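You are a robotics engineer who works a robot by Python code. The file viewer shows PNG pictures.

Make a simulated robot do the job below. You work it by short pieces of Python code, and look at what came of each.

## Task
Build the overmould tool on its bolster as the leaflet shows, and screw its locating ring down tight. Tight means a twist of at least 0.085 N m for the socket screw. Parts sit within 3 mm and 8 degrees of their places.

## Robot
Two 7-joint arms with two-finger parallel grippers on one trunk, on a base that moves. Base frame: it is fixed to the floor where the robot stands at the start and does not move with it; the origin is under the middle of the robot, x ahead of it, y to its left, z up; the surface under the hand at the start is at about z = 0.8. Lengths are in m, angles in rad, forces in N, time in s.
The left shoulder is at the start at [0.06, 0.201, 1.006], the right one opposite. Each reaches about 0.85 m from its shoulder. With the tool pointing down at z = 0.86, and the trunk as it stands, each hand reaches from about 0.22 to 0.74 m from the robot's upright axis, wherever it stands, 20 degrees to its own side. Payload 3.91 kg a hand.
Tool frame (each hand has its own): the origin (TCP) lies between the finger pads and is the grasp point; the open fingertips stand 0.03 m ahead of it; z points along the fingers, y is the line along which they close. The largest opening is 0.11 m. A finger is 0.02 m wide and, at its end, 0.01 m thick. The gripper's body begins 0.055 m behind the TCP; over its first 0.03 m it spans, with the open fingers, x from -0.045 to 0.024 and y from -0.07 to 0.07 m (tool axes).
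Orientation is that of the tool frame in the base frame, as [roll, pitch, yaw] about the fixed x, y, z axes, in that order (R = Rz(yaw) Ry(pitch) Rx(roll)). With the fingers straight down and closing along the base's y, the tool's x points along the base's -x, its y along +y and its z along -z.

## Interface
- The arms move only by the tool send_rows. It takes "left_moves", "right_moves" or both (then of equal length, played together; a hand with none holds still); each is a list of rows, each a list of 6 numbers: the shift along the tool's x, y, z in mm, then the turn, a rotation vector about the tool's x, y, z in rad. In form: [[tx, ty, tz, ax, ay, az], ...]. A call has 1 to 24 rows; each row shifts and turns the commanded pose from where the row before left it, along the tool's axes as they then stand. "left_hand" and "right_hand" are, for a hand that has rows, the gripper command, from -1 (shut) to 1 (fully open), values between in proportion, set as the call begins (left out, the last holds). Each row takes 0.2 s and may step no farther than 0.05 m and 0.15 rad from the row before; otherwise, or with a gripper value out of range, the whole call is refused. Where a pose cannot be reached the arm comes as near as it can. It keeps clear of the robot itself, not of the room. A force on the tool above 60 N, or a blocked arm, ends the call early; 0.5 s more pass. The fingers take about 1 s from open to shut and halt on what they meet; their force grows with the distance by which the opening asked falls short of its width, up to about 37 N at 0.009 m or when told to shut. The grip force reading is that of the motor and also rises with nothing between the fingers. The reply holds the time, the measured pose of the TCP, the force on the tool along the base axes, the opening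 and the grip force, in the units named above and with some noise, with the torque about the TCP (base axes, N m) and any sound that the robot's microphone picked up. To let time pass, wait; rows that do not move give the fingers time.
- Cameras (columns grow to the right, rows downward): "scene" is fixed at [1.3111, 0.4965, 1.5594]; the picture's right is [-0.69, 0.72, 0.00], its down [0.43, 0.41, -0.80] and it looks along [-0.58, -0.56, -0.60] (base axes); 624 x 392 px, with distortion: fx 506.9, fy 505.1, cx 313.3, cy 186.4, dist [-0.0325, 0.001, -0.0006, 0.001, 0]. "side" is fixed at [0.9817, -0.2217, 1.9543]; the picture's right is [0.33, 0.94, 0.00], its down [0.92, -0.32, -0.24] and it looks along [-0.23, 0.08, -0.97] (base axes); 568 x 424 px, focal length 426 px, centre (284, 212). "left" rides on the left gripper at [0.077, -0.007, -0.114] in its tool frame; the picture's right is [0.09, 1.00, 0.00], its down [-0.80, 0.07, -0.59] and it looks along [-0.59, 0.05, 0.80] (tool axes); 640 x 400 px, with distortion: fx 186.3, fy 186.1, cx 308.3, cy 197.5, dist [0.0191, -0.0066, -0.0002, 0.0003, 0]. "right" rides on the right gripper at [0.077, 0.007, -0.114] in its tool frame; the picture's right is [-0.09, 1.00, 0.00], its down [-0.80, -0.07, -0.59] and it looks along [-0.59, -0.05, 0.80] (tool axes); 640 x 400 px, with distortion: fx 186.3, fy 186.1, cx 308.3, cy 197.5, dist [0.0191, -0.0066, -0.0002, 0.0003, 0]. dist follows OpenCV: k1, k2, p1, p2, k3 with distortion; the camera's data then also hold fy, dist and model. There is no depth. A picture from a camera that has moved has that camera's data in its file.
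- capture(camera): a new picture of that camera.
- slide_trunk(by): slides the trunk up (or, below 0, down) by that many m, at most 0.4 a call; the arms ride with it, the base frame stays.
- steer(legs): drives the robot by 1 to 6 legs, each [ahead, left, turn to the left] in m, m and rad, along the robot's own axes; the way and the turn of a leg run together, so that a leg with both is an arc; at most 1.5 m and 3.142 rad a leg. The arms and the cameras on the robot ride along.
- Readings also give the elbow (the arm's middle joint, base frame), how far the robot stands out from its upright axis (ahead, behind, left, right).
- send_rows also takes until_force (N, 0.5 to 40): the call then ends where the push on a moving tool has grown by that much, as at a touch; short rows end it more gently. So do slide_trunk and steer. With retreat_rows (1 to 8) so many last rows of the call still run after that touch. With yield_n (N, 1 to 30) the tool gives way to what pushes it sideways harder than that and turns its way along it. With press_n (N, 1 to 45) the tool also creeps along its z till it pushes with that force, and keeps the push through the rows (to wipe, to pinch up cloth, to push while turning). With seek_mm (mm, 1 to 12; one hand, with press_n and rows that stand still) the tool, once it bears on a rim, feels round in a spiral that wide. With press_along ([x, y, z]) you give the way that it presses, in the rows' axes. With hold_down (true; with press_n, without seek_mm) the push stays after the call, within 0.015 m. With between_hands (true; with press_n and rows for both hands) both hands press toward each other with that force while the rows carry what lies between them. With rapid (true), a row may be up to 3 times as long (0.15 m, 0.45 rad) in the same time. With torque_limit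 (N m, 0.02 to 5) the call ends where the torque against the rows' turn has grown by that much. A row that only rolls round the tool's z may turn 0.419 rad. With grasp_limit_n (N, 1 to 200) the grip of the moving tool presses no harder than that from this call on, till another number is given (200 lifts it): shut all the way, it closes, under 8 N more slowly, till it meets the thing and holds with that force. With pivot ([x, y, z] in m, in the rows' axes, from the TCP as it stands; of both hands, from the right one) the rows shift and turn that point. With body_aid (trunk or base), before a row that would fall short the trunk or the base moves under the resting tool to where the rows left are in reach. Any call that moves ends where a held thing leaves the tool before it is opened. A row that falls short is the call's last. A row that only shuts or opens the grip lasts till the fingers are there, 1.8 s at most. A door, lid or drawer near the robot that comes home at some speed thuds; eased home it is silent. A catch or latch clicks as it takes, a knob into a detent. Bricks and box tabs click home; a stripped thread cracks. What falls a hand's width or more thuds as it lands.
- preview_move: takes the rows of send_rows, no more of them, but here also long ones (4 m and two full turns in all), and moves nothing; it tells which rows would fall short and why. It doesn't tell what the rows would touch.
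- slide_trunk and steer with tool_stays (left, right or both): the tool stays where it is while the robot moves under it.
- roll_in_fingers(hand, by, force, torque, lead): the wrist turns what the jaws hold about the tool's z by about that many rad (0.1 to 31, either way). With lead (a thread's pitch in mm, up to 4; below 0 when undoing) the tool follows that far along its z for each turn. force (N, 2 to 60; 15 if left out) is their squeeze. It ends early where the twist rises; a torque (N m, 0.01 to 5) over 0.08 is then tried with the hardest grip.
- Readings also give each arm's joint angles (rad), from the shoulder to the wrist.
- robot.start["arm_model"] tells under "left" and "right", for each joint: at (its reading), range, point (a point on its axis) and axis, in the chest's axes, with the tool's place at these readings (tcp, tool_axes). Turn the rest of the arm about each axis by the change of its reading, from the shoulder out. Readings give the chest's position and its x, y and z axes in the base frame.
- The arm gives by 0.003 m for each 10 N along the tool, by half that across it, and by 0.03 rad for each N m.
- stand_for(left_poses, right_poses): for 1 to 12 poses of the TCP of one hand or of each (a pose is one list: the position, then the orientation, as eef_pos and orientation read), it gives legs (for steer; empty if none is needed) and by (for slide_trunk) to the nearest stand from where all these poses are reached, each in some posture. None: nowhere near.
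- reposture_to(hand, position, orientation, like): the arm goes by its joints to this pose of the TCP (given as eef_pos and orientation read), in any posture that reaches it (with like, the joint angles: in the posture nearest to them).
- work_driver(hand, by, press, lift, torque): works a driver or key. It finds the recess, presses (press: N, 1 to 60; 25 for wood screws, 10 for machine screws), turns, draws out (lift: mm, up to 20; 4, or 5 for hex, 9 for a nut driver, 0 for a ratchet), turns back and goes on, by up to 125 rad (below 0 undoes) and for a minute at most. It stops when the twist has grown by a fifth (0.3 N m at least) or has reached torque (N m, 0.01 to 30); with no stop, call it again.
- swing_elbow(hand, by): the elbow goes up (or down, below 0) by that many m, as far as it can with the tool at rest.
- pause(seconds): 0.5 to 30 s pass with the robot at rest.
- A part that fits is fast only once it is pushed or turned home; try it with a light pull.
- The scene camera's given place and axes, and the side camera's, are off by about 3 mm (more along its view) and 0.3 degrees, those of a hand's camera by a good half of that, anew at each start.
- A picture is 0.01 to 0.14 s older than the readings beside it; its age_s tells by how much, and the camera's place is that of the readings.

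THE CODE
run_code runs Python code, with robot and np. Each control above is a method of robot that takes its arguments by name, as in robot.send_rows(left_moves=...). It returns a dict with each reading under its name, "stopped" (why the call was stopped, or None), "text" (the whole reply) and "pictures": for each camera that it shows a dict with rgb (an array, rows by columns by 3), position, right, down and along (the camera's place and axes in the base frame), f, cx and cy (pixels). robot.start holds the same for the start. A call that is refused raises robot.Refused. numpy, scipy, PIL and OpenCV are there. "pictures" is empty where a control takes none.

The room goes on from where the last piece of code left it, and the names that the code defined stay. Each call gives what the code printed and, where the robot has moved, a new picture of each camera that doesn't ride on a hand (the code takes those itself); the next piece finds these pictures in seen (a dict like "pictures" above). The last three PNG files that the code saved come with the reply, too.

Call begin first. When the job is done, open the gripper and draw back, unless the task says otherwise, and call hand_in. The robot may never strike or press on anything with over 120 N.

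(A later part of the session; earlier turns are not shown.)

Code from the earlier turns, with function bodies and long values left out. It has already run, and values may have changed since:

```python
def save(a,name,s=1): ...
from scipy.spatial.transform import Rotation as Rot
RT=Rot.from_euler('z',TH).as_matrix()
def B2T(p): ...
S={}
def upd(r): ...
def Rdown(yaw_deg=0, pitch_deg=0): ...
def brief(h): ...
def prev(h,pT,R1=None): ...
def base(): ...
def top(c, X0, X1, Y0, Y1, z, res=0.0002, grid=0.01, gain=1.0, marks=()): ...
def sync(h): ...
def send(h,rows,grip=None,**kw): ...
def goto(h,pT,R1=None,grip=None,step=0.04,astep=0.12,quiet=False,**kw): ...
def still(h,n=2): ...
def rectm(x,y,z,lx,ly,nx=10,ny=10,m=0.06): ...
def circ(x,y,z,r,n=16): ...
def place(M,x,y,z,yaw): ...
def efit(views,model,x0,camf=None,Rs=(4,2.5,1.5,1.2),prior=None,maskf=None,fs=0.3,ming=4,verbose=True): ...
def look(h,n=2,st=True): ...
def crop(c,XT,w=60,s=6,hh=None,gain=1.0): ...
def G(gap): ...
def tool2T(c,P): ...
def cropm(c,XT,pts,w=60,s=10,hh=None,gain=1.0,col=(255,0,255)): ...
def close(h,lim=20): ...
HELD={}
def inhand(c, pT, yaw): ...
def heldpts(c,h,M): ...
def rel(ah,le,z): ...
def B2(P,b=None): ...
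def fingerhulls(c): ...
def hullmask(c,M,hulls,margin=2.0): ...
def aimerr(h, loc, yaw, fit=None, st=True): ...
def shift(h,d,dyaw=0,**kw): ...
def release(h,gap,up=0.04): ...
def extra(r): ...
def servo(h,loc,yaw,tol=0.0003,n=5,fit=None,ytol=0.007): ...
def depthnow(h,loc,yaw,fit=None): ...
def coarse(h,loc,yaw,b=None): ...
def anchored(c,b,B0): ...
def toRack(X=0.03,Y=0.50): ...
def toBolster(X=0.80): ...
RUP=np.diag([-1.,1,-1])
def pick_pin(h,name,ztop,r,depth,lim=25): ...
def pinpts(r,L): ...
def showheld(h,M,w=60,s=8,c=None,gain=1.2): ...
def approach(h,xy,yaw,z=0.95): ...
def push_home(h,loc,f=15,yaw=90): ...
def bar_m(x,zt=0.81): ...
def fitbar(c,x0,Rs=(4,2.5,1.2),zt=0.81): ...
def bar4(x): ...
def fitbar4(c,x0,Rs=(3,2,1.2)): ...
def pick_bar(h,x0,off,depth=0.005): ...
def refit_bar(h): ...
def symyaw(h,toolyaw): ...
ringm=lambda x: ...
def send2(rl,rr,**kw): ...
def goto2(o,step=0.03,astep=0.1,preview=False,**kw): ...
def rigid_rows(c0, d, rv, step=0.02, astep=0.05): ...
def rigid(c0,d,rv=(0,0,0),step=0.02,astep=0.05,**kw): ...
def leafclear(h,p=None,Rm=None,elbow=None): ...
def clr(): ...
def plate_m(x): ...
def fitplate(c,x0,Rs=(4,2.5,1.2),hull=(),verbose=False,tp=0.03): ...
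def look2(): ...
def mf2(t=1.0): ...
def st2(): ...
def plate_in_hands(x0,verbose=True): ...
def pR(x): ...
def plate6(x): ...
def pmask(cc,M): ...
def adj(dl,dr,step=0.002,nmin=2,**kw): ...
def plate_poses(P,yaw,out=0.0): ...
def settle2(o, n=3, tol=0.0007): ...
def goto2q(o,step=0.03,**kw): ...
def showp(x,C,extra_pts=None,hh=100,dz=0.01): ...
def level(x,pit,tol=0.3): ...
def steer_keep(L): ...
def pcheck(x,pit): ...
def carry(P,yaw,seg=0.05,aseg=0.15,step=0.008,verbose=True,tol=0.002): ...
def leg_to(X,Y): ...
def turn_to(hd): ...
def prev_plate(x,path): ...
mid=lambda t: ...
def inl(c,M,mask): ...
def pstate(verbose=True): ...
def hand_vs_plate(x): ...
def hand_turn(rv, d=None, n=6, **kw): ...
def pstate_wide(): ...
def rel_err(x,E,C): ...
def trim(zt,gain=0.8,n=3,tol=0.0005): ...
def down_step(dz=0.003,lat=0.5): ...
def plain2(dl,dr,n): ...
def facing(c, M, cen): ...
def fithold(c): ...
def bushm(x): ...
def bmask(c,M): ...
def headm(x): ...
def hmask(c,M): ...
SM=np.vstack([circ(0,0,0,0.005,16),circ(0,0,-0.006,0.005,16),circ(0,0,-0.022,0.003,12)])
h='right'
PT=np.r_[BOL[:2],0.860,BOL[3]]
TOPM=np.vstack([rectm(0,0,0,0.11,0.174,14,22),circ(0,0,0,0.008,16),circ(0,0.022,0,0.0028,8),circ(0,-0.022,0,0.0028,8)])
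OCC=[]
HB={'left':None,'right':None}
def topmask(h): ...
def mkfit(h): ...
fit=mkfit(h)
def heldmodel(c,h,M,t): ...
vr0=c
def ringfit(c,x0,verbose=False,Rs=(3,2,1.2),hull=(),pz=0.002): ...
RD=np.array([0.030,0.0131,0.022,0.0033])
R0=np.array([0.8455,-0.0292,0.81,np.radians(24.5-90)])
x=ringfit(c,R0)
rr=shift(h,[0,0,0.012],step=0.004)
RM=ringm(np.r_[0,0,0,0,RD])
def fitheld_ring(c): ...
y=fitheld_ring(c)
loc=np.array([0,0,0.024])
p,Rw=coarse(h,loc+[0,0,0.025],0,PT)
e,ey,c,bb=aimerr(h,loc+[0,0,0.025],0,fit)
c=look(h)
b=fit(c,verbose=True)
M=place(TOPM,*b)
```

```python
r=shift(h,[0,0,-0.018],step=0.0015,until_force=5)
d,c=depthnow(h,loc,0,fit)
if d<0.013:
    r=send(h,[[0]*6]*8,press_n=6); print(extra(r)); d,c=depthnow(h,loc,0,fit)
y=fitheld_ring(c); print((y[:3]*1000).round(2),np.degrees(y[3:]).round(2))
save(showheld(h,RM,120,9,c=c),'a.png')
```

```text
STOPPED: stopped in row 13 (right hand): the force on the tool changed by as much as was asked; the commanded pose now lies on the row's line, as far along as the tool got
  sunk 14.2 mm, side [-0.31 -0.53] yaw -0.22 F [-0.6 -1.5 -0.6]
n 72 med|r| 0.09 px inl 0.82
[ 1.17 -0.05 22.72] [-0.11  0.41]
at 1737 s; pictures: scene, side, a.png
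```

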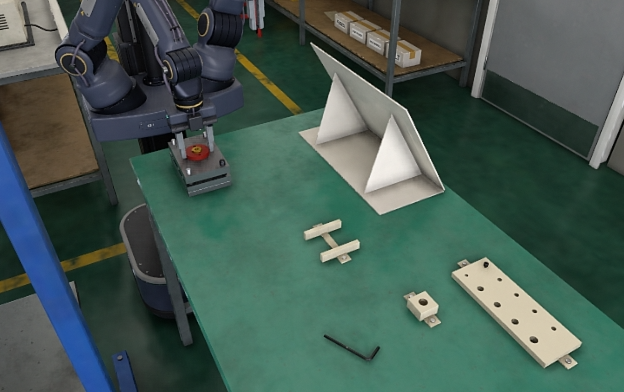

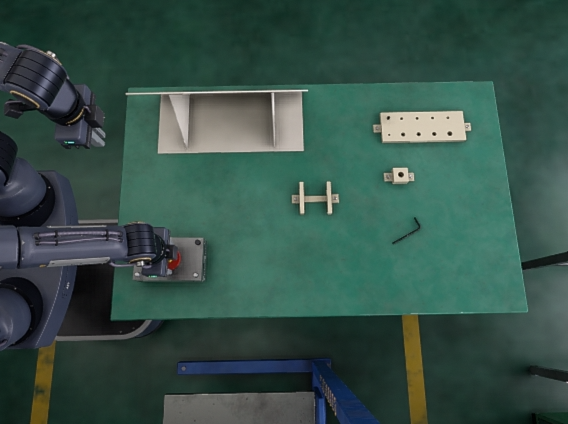

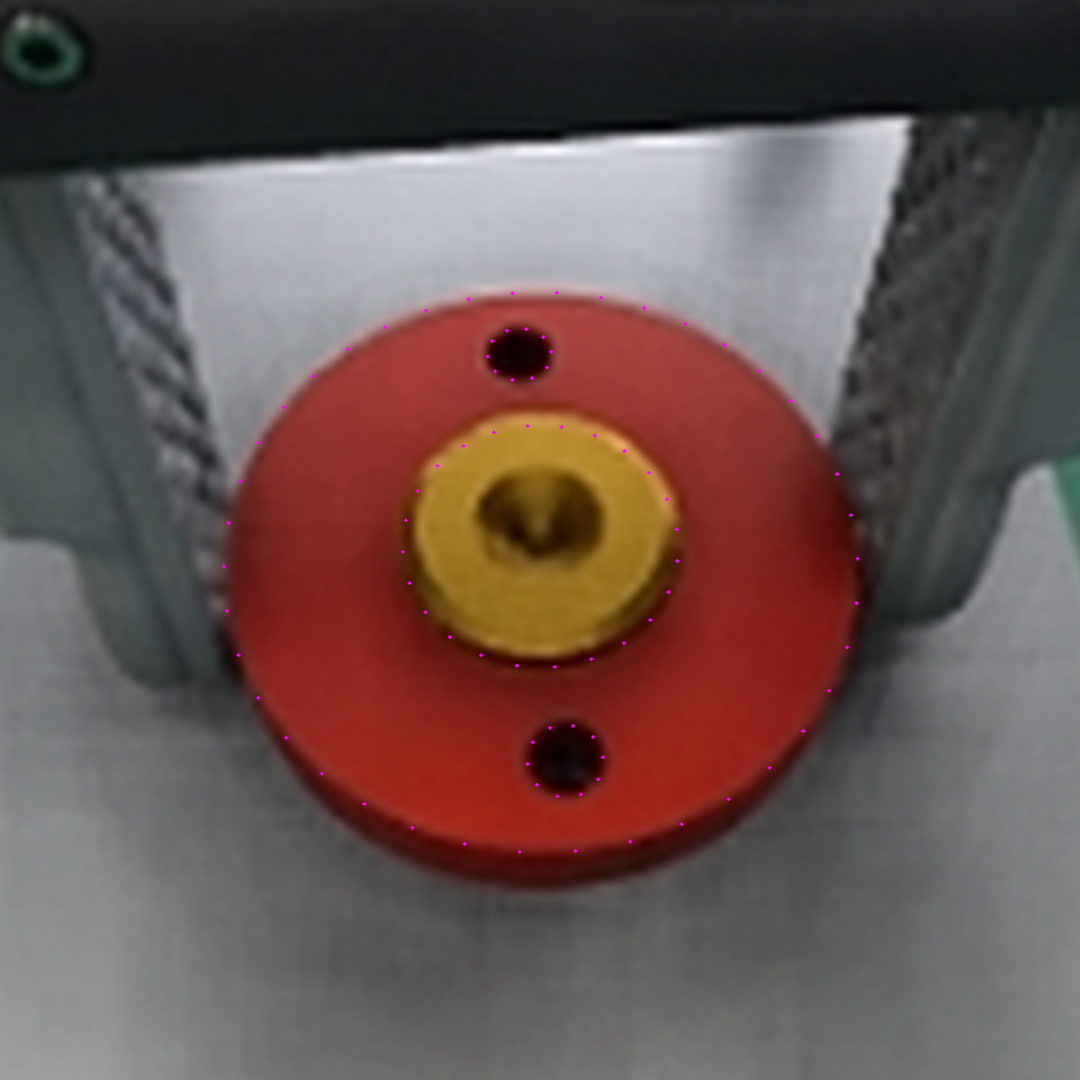

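```python
shift(h,[-0.0003,-0.0005,0.0002],np.radians(-0.25)); still(h,2)
d,c=depthnow(h,loc,0,fit)
r=send(h,[[0]*6]*6,press_n=8); d,c=depthnow(h,loc,0,fit)
sync(h); r=send(h,[[0]*6]*2,press_n=1.5)
release(h,0.072,0.035)
OCC[:]=[np.vstack([circ(0,0,0,0.0305,20),circ(0,0,0.01,0.0305,20),circ(0,0,0.014,0.0135,12)])[:,:3]]
BUSHH=np.vstack([circ(0,0,0.010,0.0135,16),circ(0,0,0.014,0.012,16)])[:,:3]
def ringstate(c,hull=()):
    b=mkfit(None)(c); x=ringfit(c,np.r_[b[:2],b[2]+0.01,b[3]],hull=[B2(BUSHH,b)]+list(hull),pz=0.0005)
    d=Rot.from_euler('z',-b[3]).apply(x[:3]-b[:3]); print('ring in plate frame mm',(d*1000).round(2),'yaw %.2f'%np.degrees(x[3]-b[3])); return b,x
c=look(h,3); b,x=ringstate(c)
ims=[top(c,b[0]-0.035,b[0]+0.035,b[1]-0.035,b[1]+0.035,b[2]+0.01,0.0001,gain=1.5)]
goto(h,(0.8466,-0.2037+0.045,0.935),quiet=True)
c=look(h,3); b,x=ringstate(c)
ims.append(top(c,b[0]-0.035,b[0]+0.035,b[1]-0.035,b[1]+0.035,b[2]+0.01,0.0001,gain=1.5))
save(np.hstack([i[:699,:699] for i in ims]),'a.png')
```

```text
sunk 14.2 mm, side [-0.   -0.12] yaw 0.26 F [ 0.2 -0.7 -1.6]
  sunk 14.2 mm, side [0.11 0.02] yaw 0.27 F [ 1.7 -0.8  7. ]
ring in plate frame mm [-0.16  0.18  9.57] yaw 0.03
ring in plate frame mm [-0.14  0.41  9.37] yaw -0.34
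at 1745 s; pictures: scene, side, a.png
```

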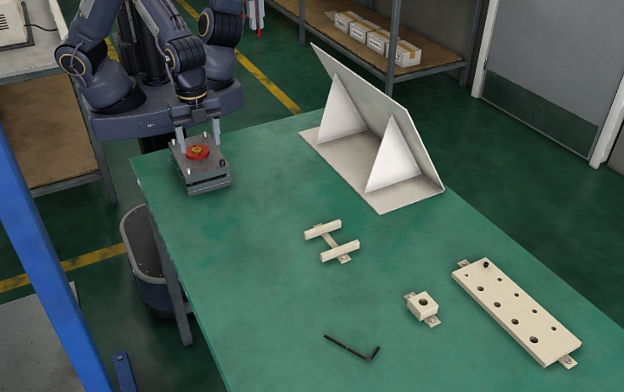

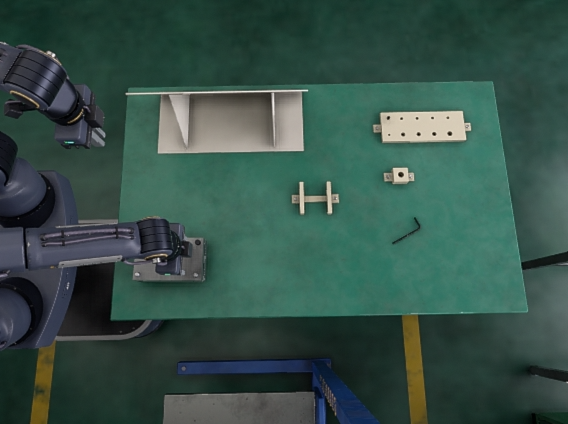

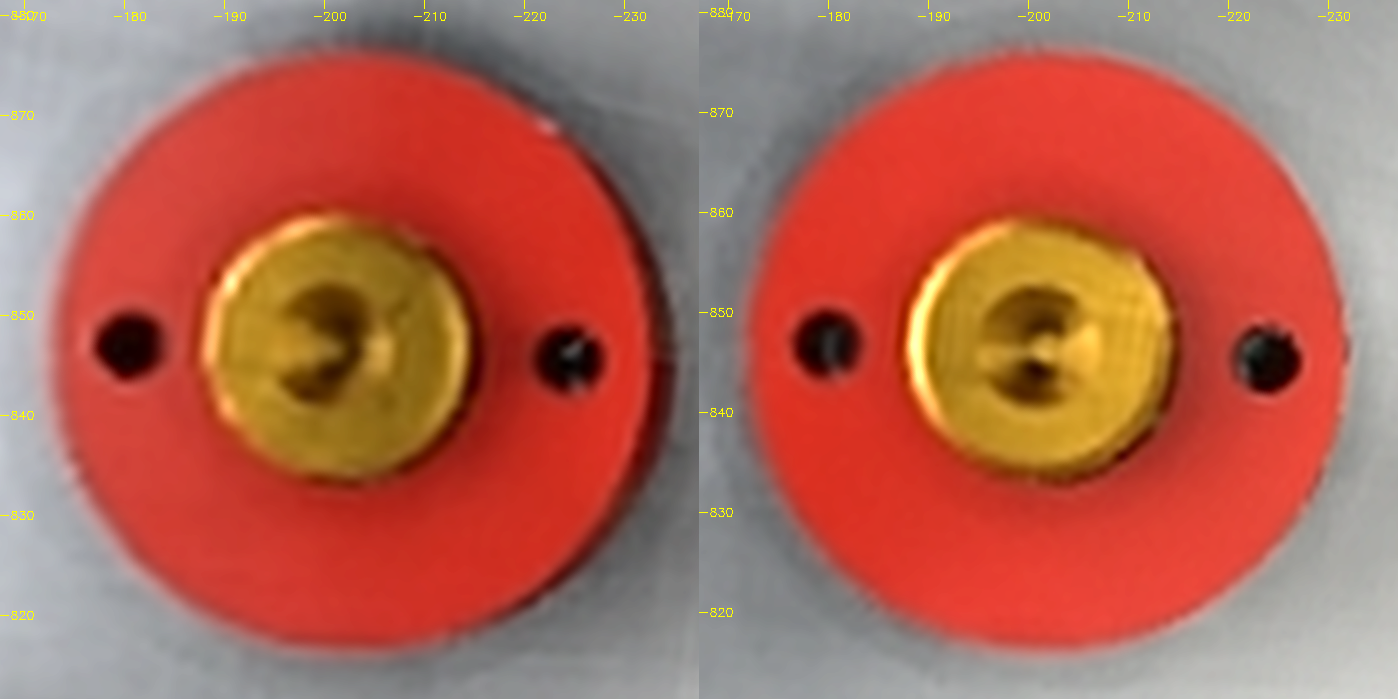

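```python
HB['right']=None
goto('right',(0.87,-0.2,1.0),quiet=True); goto('right',rel(0.36,-0.22,1.10),Rdown(90),quiet=True)
h='left'
TOPM=np.vstack([rectm(0,0,0,0.11,0.174,14,22),ringm(np.r_[-0.00015,0.0002,0.0097,0,RD])[np.r_[0:40,64:84]]])
OCC[:]=[BUSHH]
HB[h]=np.vstack([circ(0,0,0,0.0052,12),circ(0,0,-0.006,0.0052,12),circ(0,0,-0.019,0.003,12)])[:,:3]
fit=mkfit(h)
YW=90+np.degrees(PT[3])
p=B2((0,0.022,0.0097+0.019+0.0244+0.02),PT)[0]
goto(h,(0.72,-0.26,1.12),Rdown(YW),quiet=True); clr()
goto(h,(p[0],p[1],1.0),Rdown(YW),quiet=True); clr()
goto(h,p,Rdown(YW)); clr()
c=look(h,3); b=fit(c,verbose=True); print(b.round(4)); M=place(TOPM,*b)
save(np.hstack([cropm(c,b[:3],M[topmask(h)(c,M)],160,5,160),showheld(h,np.vstack([SM[:32],circ(0,0,-0.0185,0.0025,12)]),50,16,c=c,gain=1.5)]),'a.png')
```

```text
leaflet clearance hand/arm {'left': array([0.18 , 0.244]), 'right': array([0.488, 0.537])}
leaflet clearance hand/arm {'left': array([0.28 , 0.184]), 'right': array([0.488, 0.537])}
left T=[ 0.8474 -0.182   0.933 ] yaw=88.6 z=[ 0.001  0.007 -1.   ] F=[-0.6 -0.7 -0.7] gap=0.0087 g=17.9 err 0.3mm 0.4deg
leaflet clearance hand/arm {'left': array([0.278, 0.164]), 'right': array([0.489, 0.538])}
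n 112 med|r| 0.10 px inl 1.00
[ 0.8458 -0.2036  0.8594 -0.0306]
at 1752 s; pictures: scene, side, a.png
```

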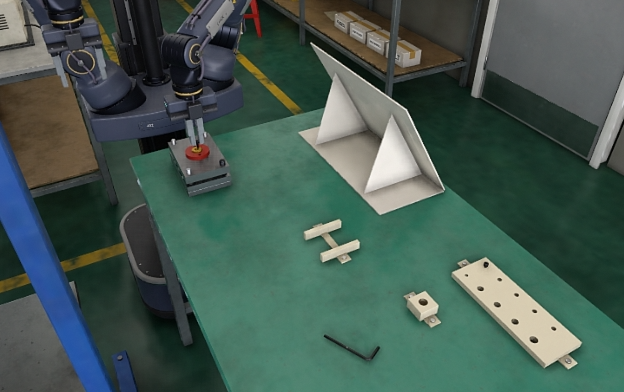

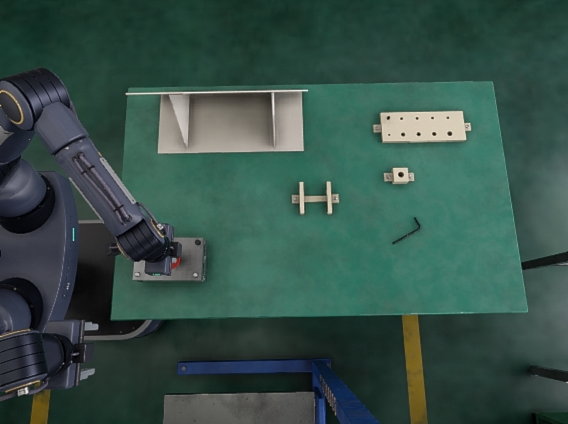

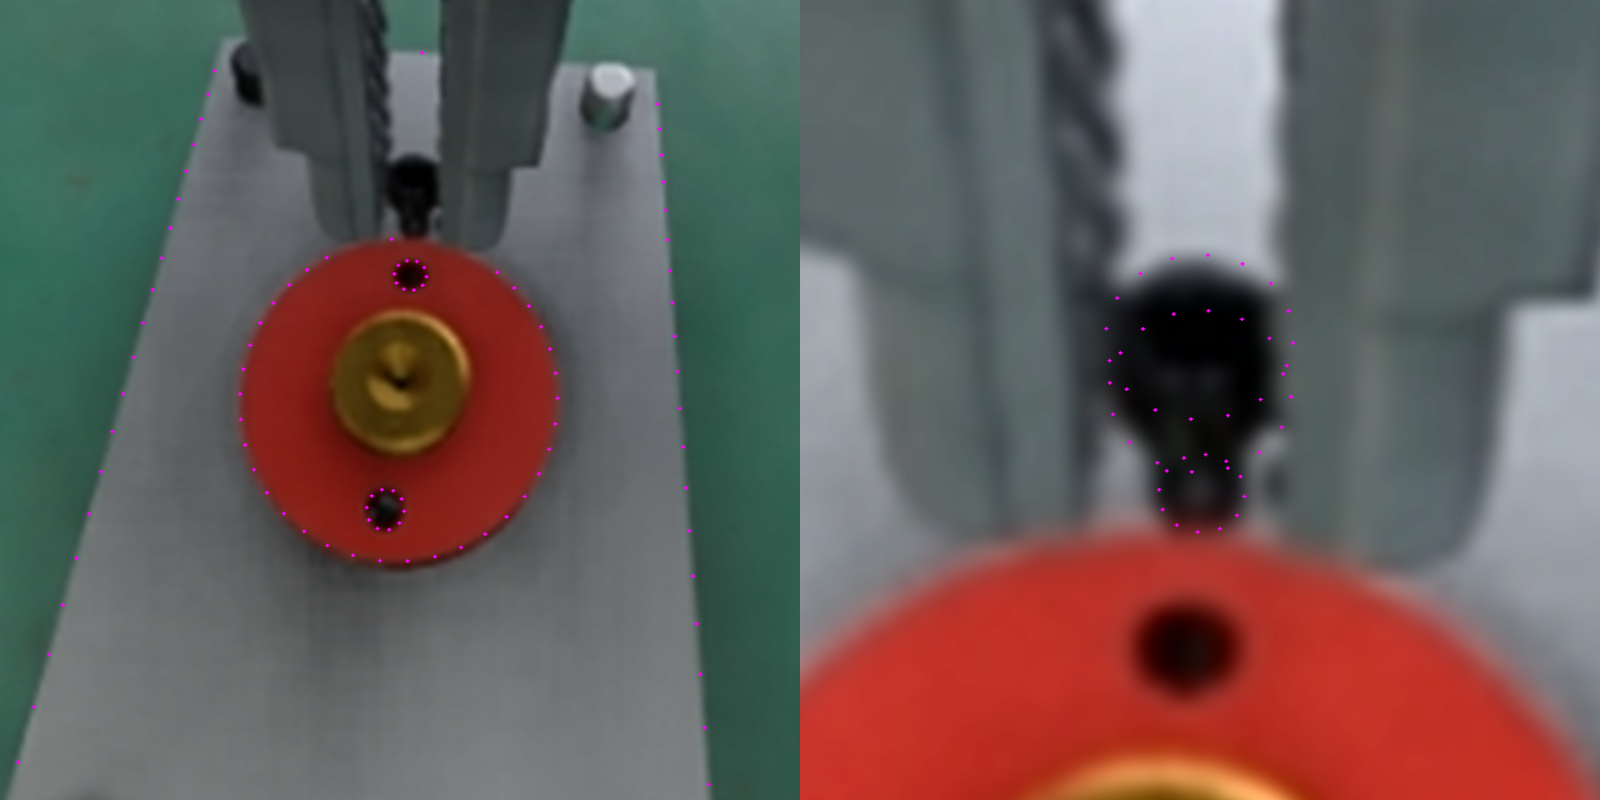

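```python
HELD[h]=(HELD[h][0]+[0,0.00015,0],RUP)
loc=np.array([-0.0001,0.0221,0.0097+0.019])
e,ey,c,bb=aimerr(h,loc+[0,0,0.003],None,fit); print((e*1000).round(1)); assert np.abs(e[:2]).max()<0.004
shift(h,e*[0.8,0.8,1],step=0.008)
servo(h,loc+[0,0,0.0015],None,fit=fit,tol=0.00025,n=6)
c0=look(h,3)
r=shift(h,[0,0,-0.0135],step=0.001,until_force=2.5)
d,c=depthnow(h,loc,None,fit)
save(np.hstack([crop(k,B2(loc-[0,0,0.015],PT)[0],50,14,gain=1.5) for k in(c0,c)]),'a.png')
```

```text
[ -0.9  -0.3 -17.7]
  err mm [-0.57  0.17 -0.82] yaw 0.0
  err mm [-0.68  0.16 -0.93] yaw 0.0
  err mm [ 0.59 -0.67  0.08] yaw 0.0
  err mm [ 0.54 -0.67  0.03] yaw 0.0
  err mm [0.04 0.76 0.5 ] yaw 0.0
  err mm [-0.03  0.7   0.12] yaw 0.0
STOPPED: stopped in row 13 (left hand): the force on the tool changed by as much as was asked; the commanded pose now lies on the row's line, as far along as the tool got
  sunk 9.8 mm, side [-0.07  0.03] yaw 0.00 F [-0.9 -0.4  0.9]
at 1763 s; pictures: scene, side, a.png
```

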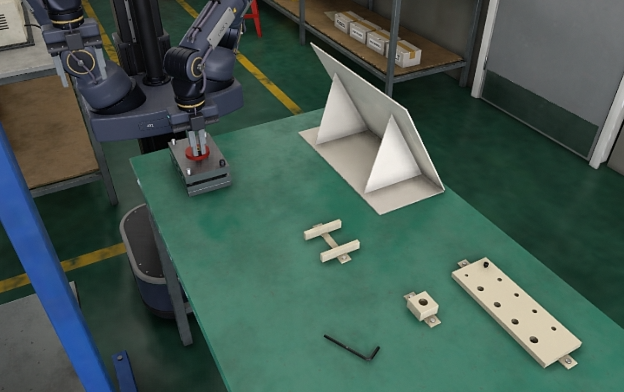

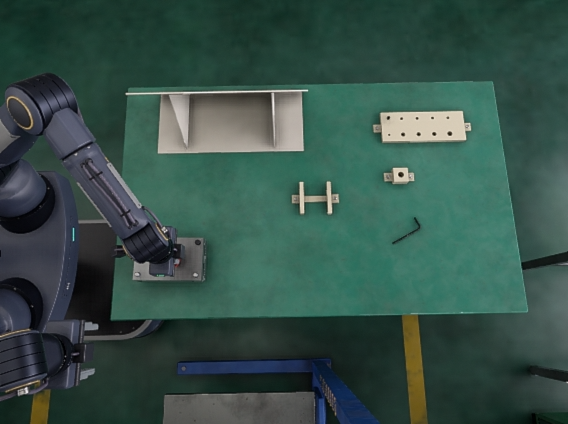

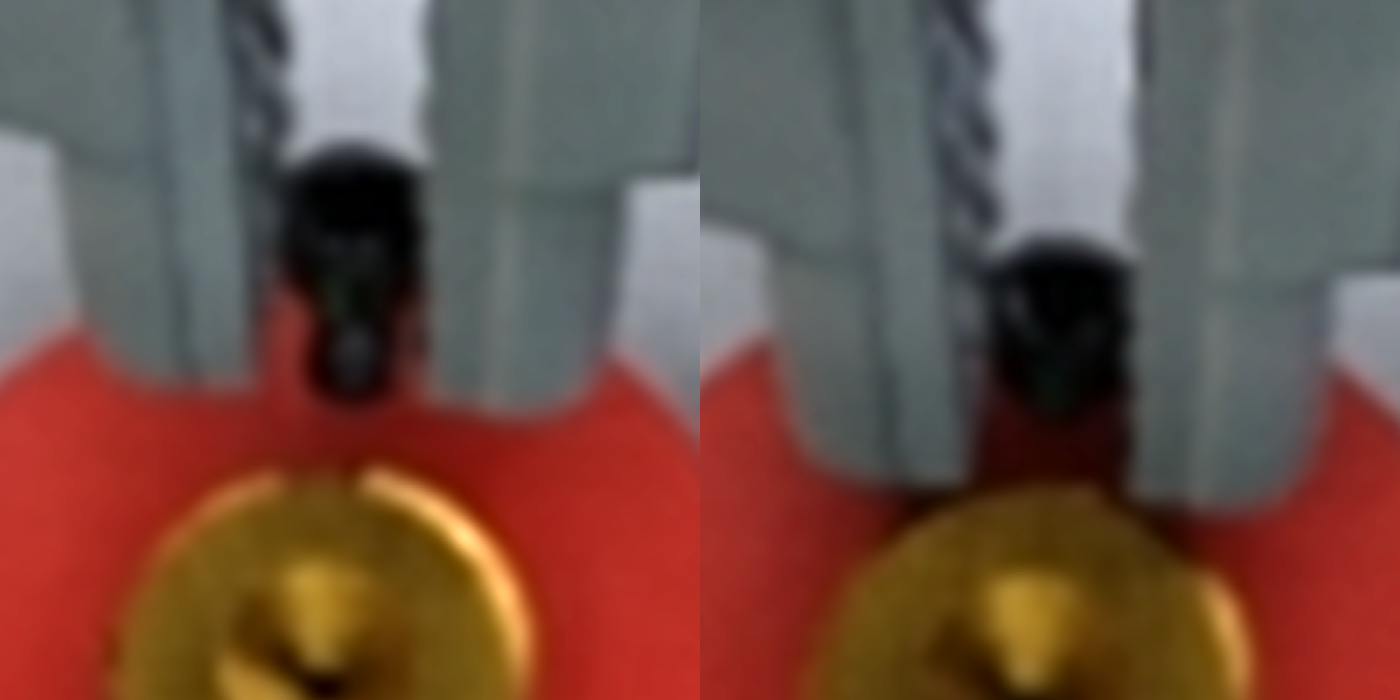

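```python
r=send(h,[[0]*6]*2,G(0.017)); HELD[h]=None; still(h,1)
def tooloff(h,yy,n=2):
    c=look(h,n); b=mkfit(None)(c); d=Rot.from_euler('z',-b[3]).apply(B2T(c['tp'])-b[:3]); zt=B2T(c['tR'][:,2])
    tip=d+Rot.from_euler('z',-b[3]).apply(zt)*0.03
    print('fingertips rel. hole (mm): xy',((tip[:2]-[0,yy])*1000).round(2),'z over ring %.2f'%((tip[2]-0.0097)*1000)); return c,b,tip
OCC[:]=[BUSHH]+[np.vstack([circ(0,s*0.022,0.0097,0.0056,12),circ(0,s*0.022,0.0195,0.0056,12)])[:,:3] for s in(1,)]
c,b,tip=tooloff(h,0.022)
shift(h,[0,0,0.0097+0.006-tip[2]],step=0.001); still(h,1)
c,b,tip=tooloff(h,0.022,3)
im0=crop(c,B2((0,0.022,0.015),b)[0],40,16,gain=1.6)
print(S["left joints allow a turn about the tool's z of"],np.round(S['left_joint angles'],2))
save(im0,'a.png')
```

```text
fingertips rel. hole (mm): xy [ 0.23 -0.38] z over ring 3.80
fingertips rel. hole (mm): xy [ 0.19 -0.36] z over ring 5.76
[4.189, -3.316] [-0.26  0.88  0.41  1.53 -0.7   1.1   0.96]
at 1766 s; pictures: scene, side, a.png
```

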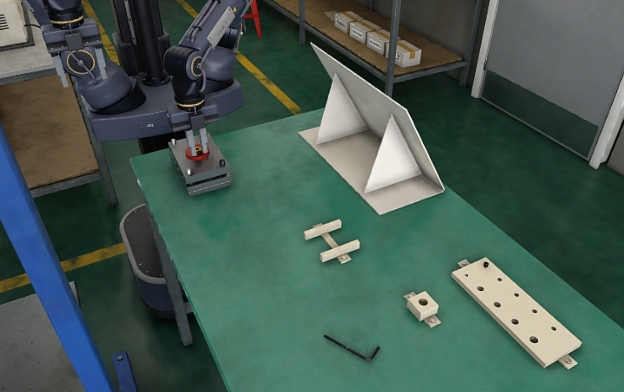

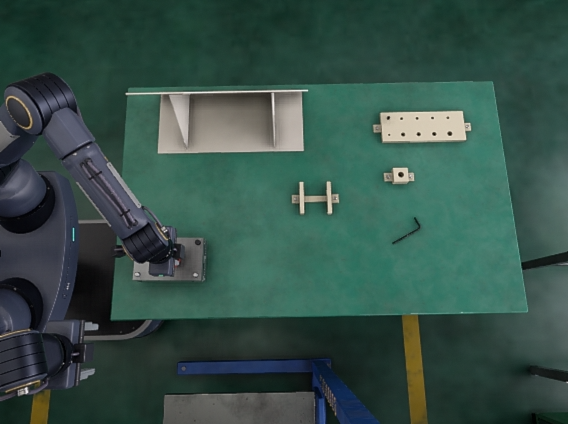

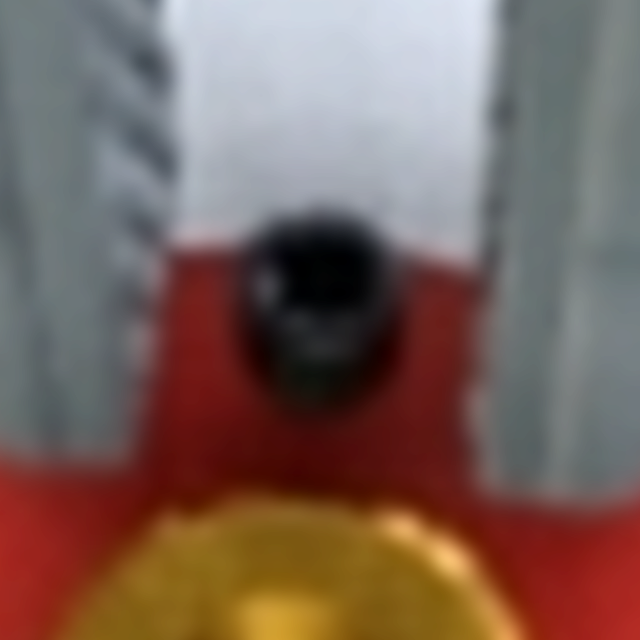

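```python
def headz(c,b,yy,z0=0.009,show=None):
    P=B2((0,yy,0.0097),b)[0]
    def model(y): return headm([P[0]+y[1],P[1]+y[2],0.0048,P[2]+y[0]-0.0055,P[2]+y[0]-0.0003])
    y=efit([c],model,[z0,0,0],maskf=hmask,Rs=(2.5,1.5,1.2),prior=[0.004,0.0003,0.00005],verbose=False)
    print('head top over ring %.2f mm, off'%(y[0]*1000),(y[1:]*1000).round(2)); M=model(y)
    return y[0],cropm(c,P+[0,0,0.005],M[hmask(c,M)],40,16,gain=1.6)
z0,im0=headz(c,b,0.022)
r=upd(robot.roll_in_fingers(hand=h,by=6.3,force=10,torque=0.05,lead=1.0)); sync(h); print(r['text'])
print(brief(h))
```

```text
head top over ring 8.96 mm, off [-0.13  0.  ]
t: 1783.7
left_eef_pos: [0.748, -0.4354, 0.9065]
left_orientation: [3.139, 0.0, 1.204]
left_force: [0.2, 0.7, 0.2]
left_mean force: [0.14, -0.17, -0.47]
left_ft_torque: [0.01, 0.02, 0.0]
left_finger_gap: 0.0158
left_grasp_force: 0.1
left_joint angles: [-0.096, 0.958, 0.674, 1.524, -0.899, 1.216, -2.094]
left_elbow: [0.4604, -0.4844, 1.2207]
right_eef_pos: [0.9099, -0.6031, 1.0977]
right_orientation: [-3.141, 0.008, -1.884]
right_force: [0.2, -0.9, -0.3]
right_mean force: [-0.17, 0.04, 0.0]
right_ft_torque: [-0.02, 0.01, 0.01]
right_finger_gap: 0.0722
right_grasp_force: 0.0
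right_joint angles: [-1.395, 0.009, -1.154, 1.799, -0.339, 1.426, 0.307]
right_elbow: [0.9069, -0.9153, 1.3471]
trunk travel left (down, up): [-0.471, 0.119]
robot x, y, heading: [0.588, -0.8773, 1.258]
stands out: [0.573, 0.287, 0.315, 0.385]
chest position: [0.588, -0.8755, 1.0275]
chest axes: [[0.3074, 0.9516, -0.0018], [-0.9516, 0.3074, 0.0005], [0.001, 0.0015, 1.0]]
stops so far: 1
fingers rolled: 6.301
strokes: 3
left T=[ 0.8461 -0.1821  0.9065] yaw=-93.0 z=[ 0.003 -0.    -1.   ] F=[-0.   0.7  0.2] gap=0.0158 g=0.1
at 1784 s; pictures: scene, side
```

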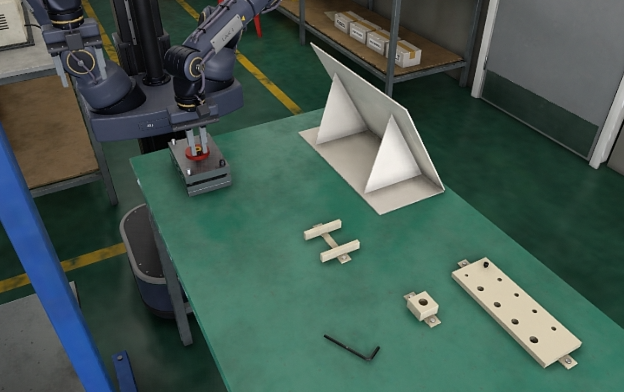

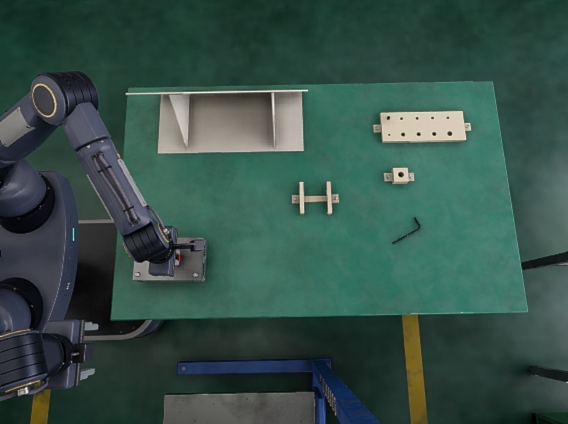

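```python
c,b,tip=tooloff(h,0.022,3); z1,im1=headz(c,b,0.022,0.008)
shift(h,[0,0,0.008],step=0.004)
shift(h,[0,0,0],np.radians(90.7)); shift(h,[0,0,0],np.radians(90.7)); print(brief(h),np.round(S['left_joint angles'],2))
c,b,tip=tooloff(h,0.022,3); z2,im2=headz(c,b,0.022,0.008)
save(np.hstack([im0,im1,im2]),'a.png')
```

```text
fingertips rel. hole (mm): xy [-0.14 -0.14] z over ring 5.74
head top over ring 8.57 mm, off [ 0.07 -0.  ]
left T=[ 0.8477 -0.181   0.9128] yaw=89.0 z=[-0.006  0.005 -1.   ] F=[-0.5 -0.7  0.6] gap=0.0158 g=0.0 [-0.52  0.83  0.01  1.52 -0.38  1.01  0.74]
fingertips rel. hole (mm): xy [-0.22 -0.08] z over ring 13.51
head top over ring 8.17 mm, off [-0.33  0.  ]
at 1792 s; pictures: scene, side, a.png
```

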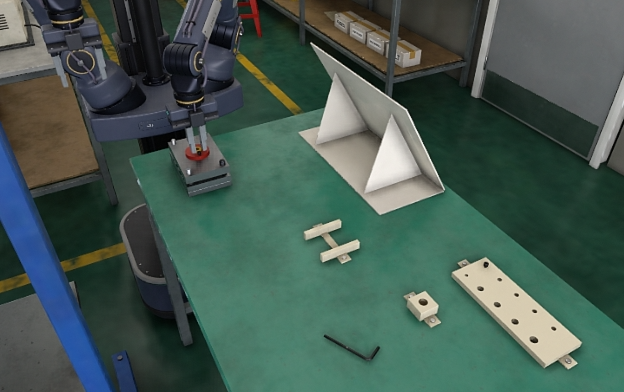

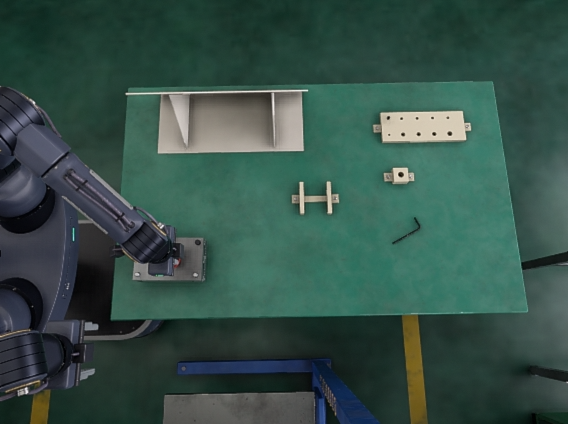

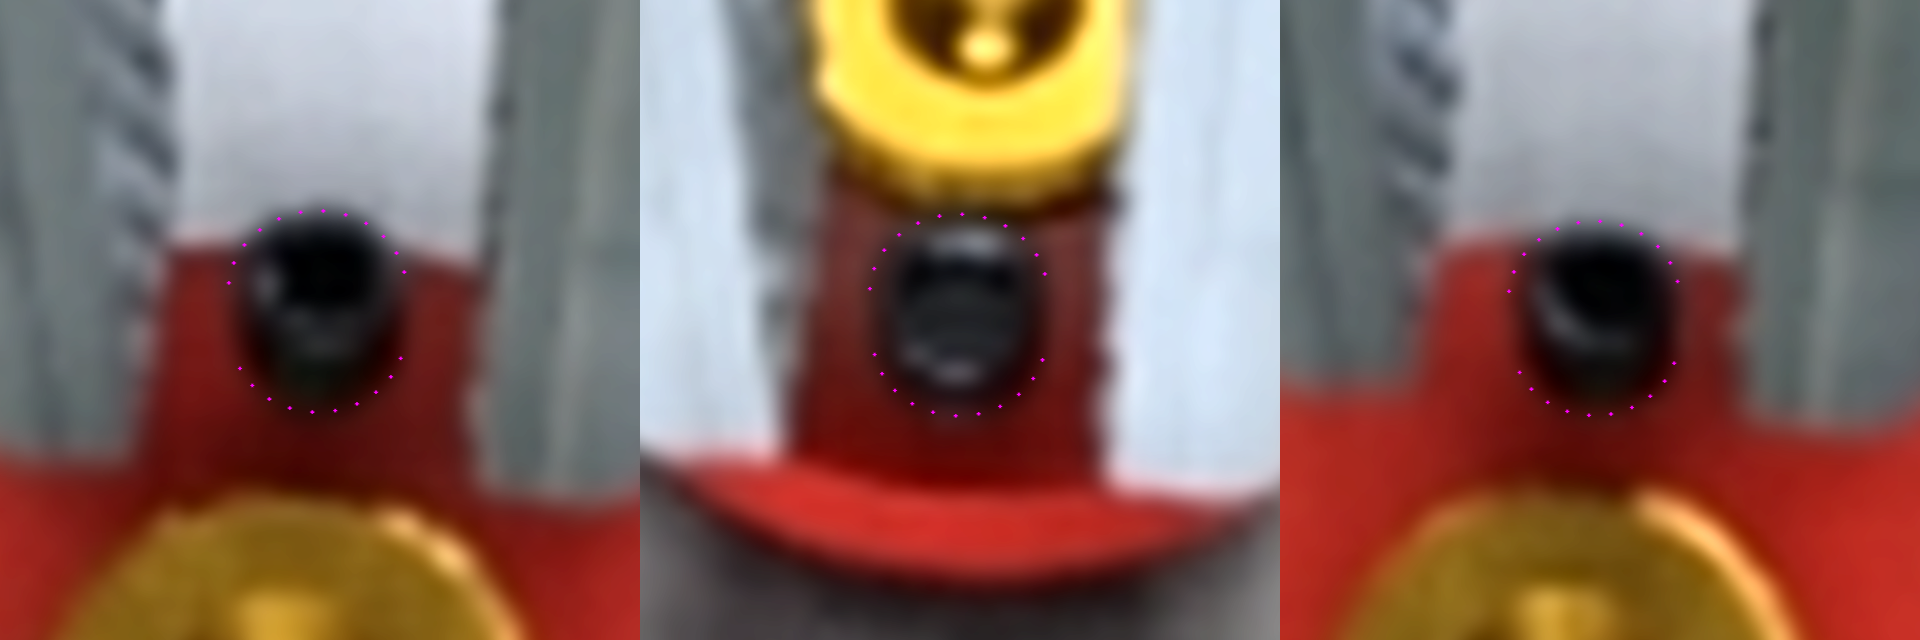

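```python
shift(h,[0,0,0.0097+0.0048-tip[2]],step=0.003); still(h,1)
c,b,tip=tooloff(h,0.022)
close(h,15)
def meanF(h,n=4):
    still(h,n); return B2T(np.array(S[h+'_mean force']))
f0=meanF(h); print('F0',f0.round(2))
r=shift(h,[0,0,0.003],step=0.0005,until_force=2.5); f1=meanF(h); print('F1',f1.round(2))
c,b,tip=tooloff(h,0.022,3); z3,im3=headz(c,b,0.022,0.008)
save(im3,'a.png')
```

```text
fingertips rel. hole (mm): xy [ 0.49 -0.12] z over ring 5.16
closed left T=[ 0.8475 -0.1819  0.9052] yaw=88.9 z=[-0.01   0.002 -1.   ] F=[-0.6 -0.1  2.1] gap=0.0075 g=25.3
F0 [-0.5  -0.14  2.44]
STOPPED: stopped in row 5 (left hand): the force on the tool changed by as much as was asked; the commanded pose now lies on the row's line, as far along as the tool got
F1 [-0.19 -0.09  0.29]
fingertips rel. hole (mm): xy [ 0.14 -0.01] z over ring 5.56
head top over ring 8.44 mm, off [0.09 0.  ]
at 1799 s; pictures: scene, side, a.png
```

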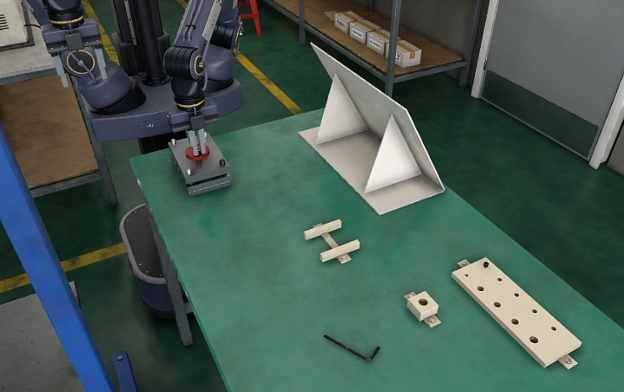

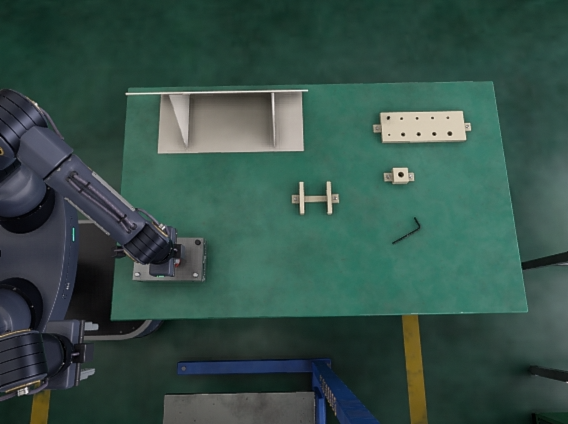

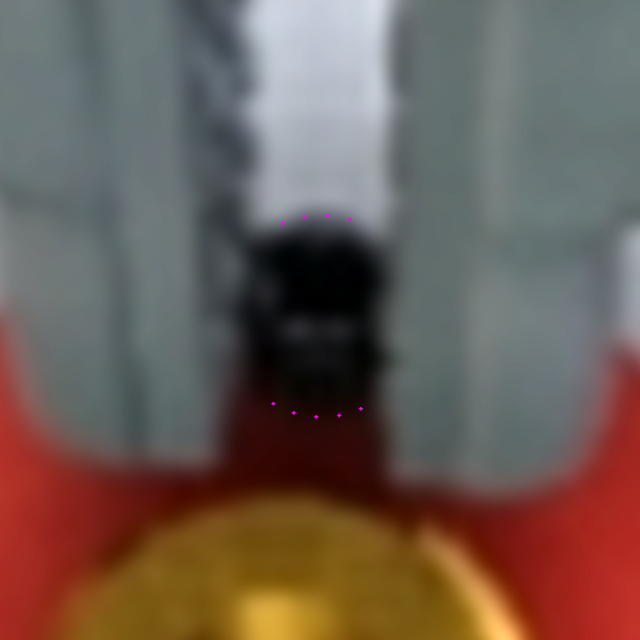

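```python
for i in range(2):
    r=shift(h,[0,0,0.0007],step=0.0005); f1=meanF(h,3); print('F1',f1.round(2),S[h+'_finger_gap'])
    if f1[2]<-2: break
c,b,tip=tooloff(h,0.022,3); z3,im3=headz(c,b,0.022,0.008)
save(im3,'a.png')
```

```text
F1 [-0.38 -0.08 -0.15] 0.0075
F1 [-0.4  -0.18 -2.83] 0.0075
fingertips rel. hole (mm): xy [0.13 0.  ] z over ring 5.62
head top over ring 8.32 mm, off [0.07 0.  ]
at 1801 s; pictures: scene, side, a.png
```

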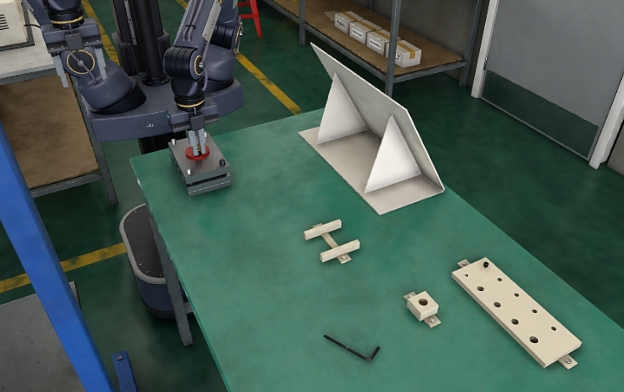

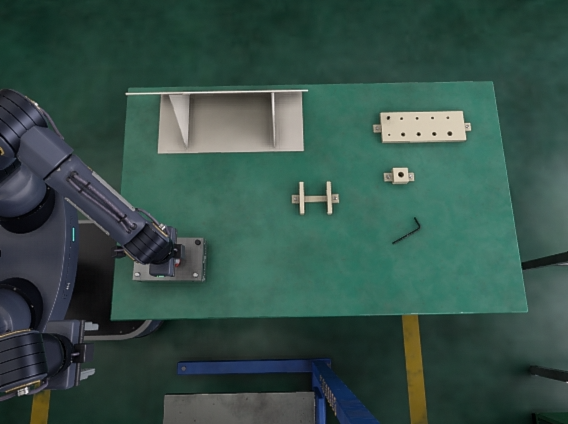

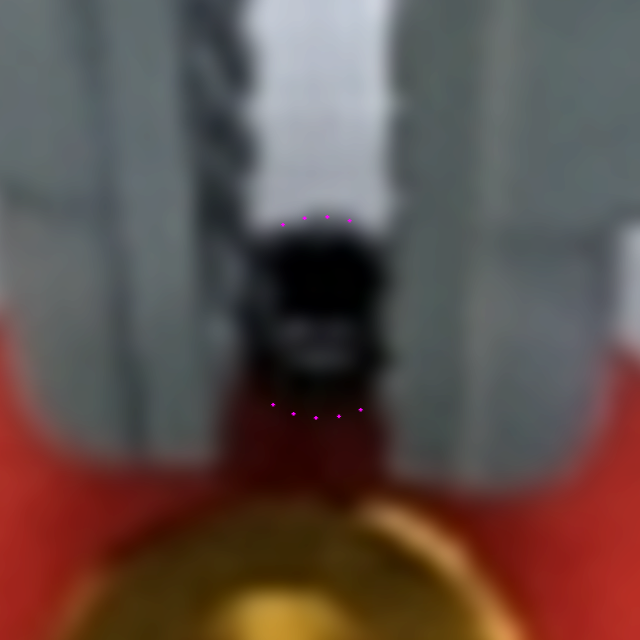

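```python
shift(h,[0,0,-0.0008],step=0.0005)
release(h,0.02,0.05)
goto(h,(0.847,-0.19,1.02),quiet=True); goto(h,(0.74,-0.26,1.13),Rdown(90),quiet=True); clr()
toRack(0.03,0.50); clr()
goto('right',(0.38,0.24,1.17),quiet=True)
goto('left',(0.46,0.47,1.0),Rdown(0),quiet=True)
im0=pick_pin('left','s0',0.8215,0.005,0.0055,lim=20)
c=look('left',3)
save(np.hstack([im0.repeat(2,0).repeat(2,1),showheld('left',np.vstack([SM[:32],circ(0,0,-0.0185,0.0025,12)]),45,16,c=c,gain=1.3)]),'a.png')
```

```text
leaflet clearance hand/arm {'left': array([0.2  , 0.266]), 'right': array([0.488, 0.537])}
base [-0.169 -0.738 -0.733] stopped None
base [-0.15   0.513  0.126] stopped None
base [0.029 0.5   0.069] stopped None
leaflet clearance hand/arm {'left': array([0.49 , 0.556]), 'right': array([0.151, 0.266])}
  pick err [-0.2 -0.  -1.3]
  pick err [-0.2  0.5 -0.5]
closed left T=[0.4446 0.4059 0.8469] yaw=-0.0 z=[-0.004  0.002 -1.   ] F=[ 0.6 -1.4  2.2] gap=0.0085 g=18.7
  in hand [-0.02 -0.58 25.  ]
  F [ 0.7 -0.5 -0.1]
at 1841 s; pictures: scene, side, a.png
```

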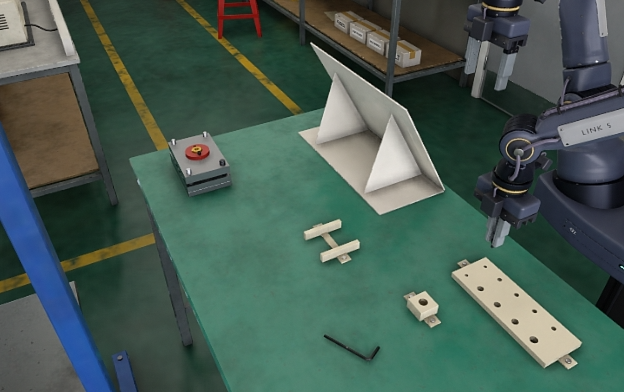

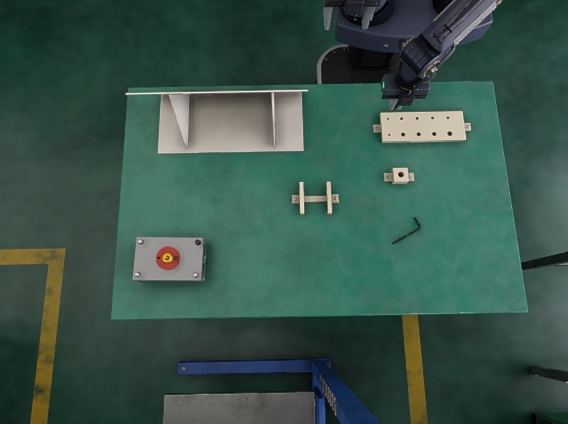

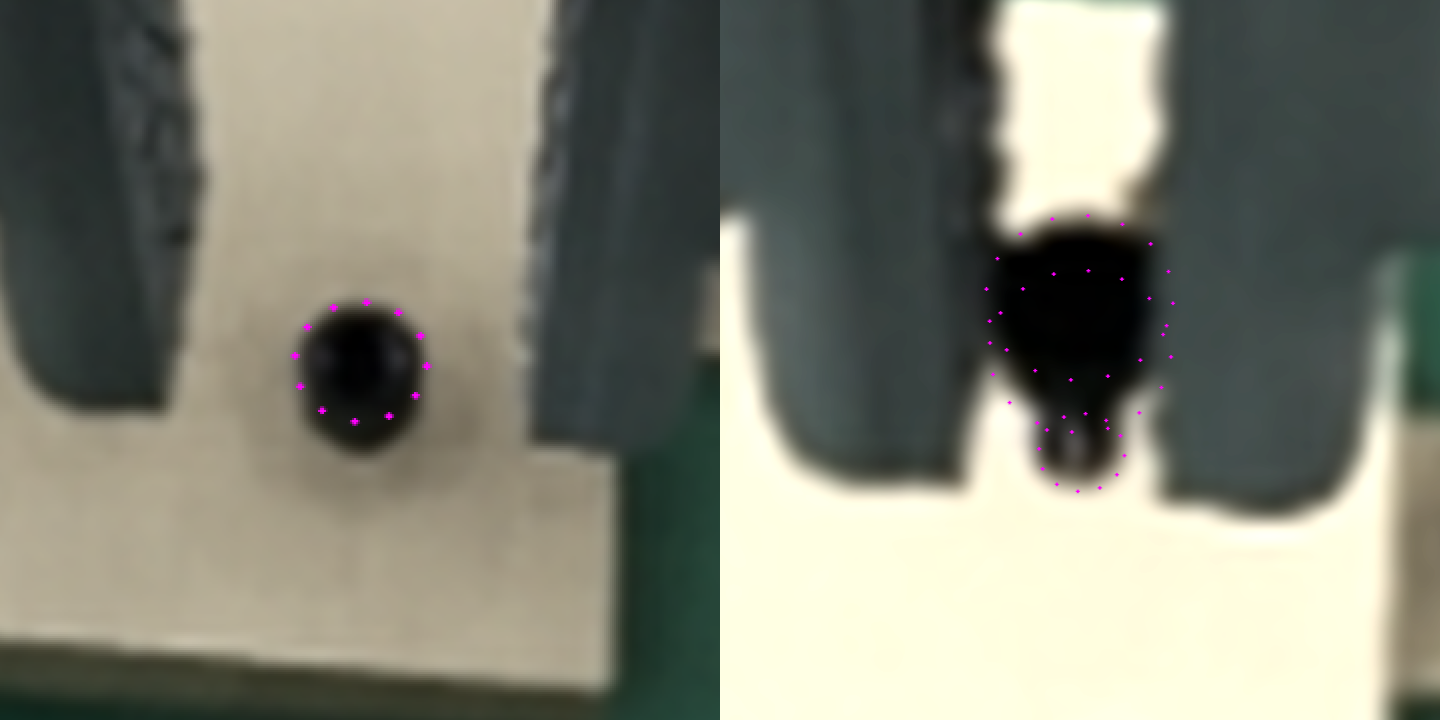

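```python
h='left'
HELD[h]=(HELD[h][0]+[-0.0001,0.00015,0],RUP)
goto('left',(0.46,0.45,0.98),quiet=True); goto('left',(0.42,0.62,1.08),quiet=True)
toBolster(0.83)
p=B2((0,-0.022,0.0097+0.019+0.025+0.02),PT)[0]
goto(h,(0.72,-0.26,1.12),Rdown(YW),quiet=True); clr()
goto(h,(p[0],p[1],1.0),Rdown(YW),quiet=True); clr()
goto(h,p,Rdown(YW)); clr()
c=look(h,3); b=fit(c,verbose=True); print(b.round(4)); M=place(TOPM,*b)
ringstate(c,hull=[B2(OCC[1],b),heldpts(c,h,HB[h])])
save(np.hstack([cropm(c,b[:3],M[topmask(h)(c,M)],160,5,160),showheld(h,np.vstack([SM[:32],circ(0,0,-0.0185,0.0025,12)]),50,16,c=c,gain=1.5)]),'a.png')
```

```text
base [-0.143 -0.745 90.023] stopped None
base [ 0.35  -0.749 89.909] stopped None
base [ 0.835 -0.737 89.622] stopped None
base [ 0.828 -0.648 89.508] stopped None
leaflet clearance hand/arm {'left': array([0.18 , 0.256]), 'right': array([0.48 , 0.541])}
leaflet clearance hand/arm {'left': array([0.274, 0.235]), 'right': array([0.48 , 0.541])}
left T=[ 0.8434 -0.2257  0.9349] yaw=88.3 z=[-0.005  0.001 -1.   ] F=[-0.4 -0.9  0. ] gap=0.0085 g=18.6 err 2.8mm 0.3deg
leaflet clearance hand/arm {'left': array([0.275, 0.225]), 'right': array([0.48 , 0.542])}
n 85 med|r| 0.09 px inl 0.99
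[ 0.8462 -0.2039  0.8598 -0.0298]
ring in plate frame mm [-0.28  0.26  9.32] yaw -0.35
at 1869 s; pictures: scene, side, a.png
```

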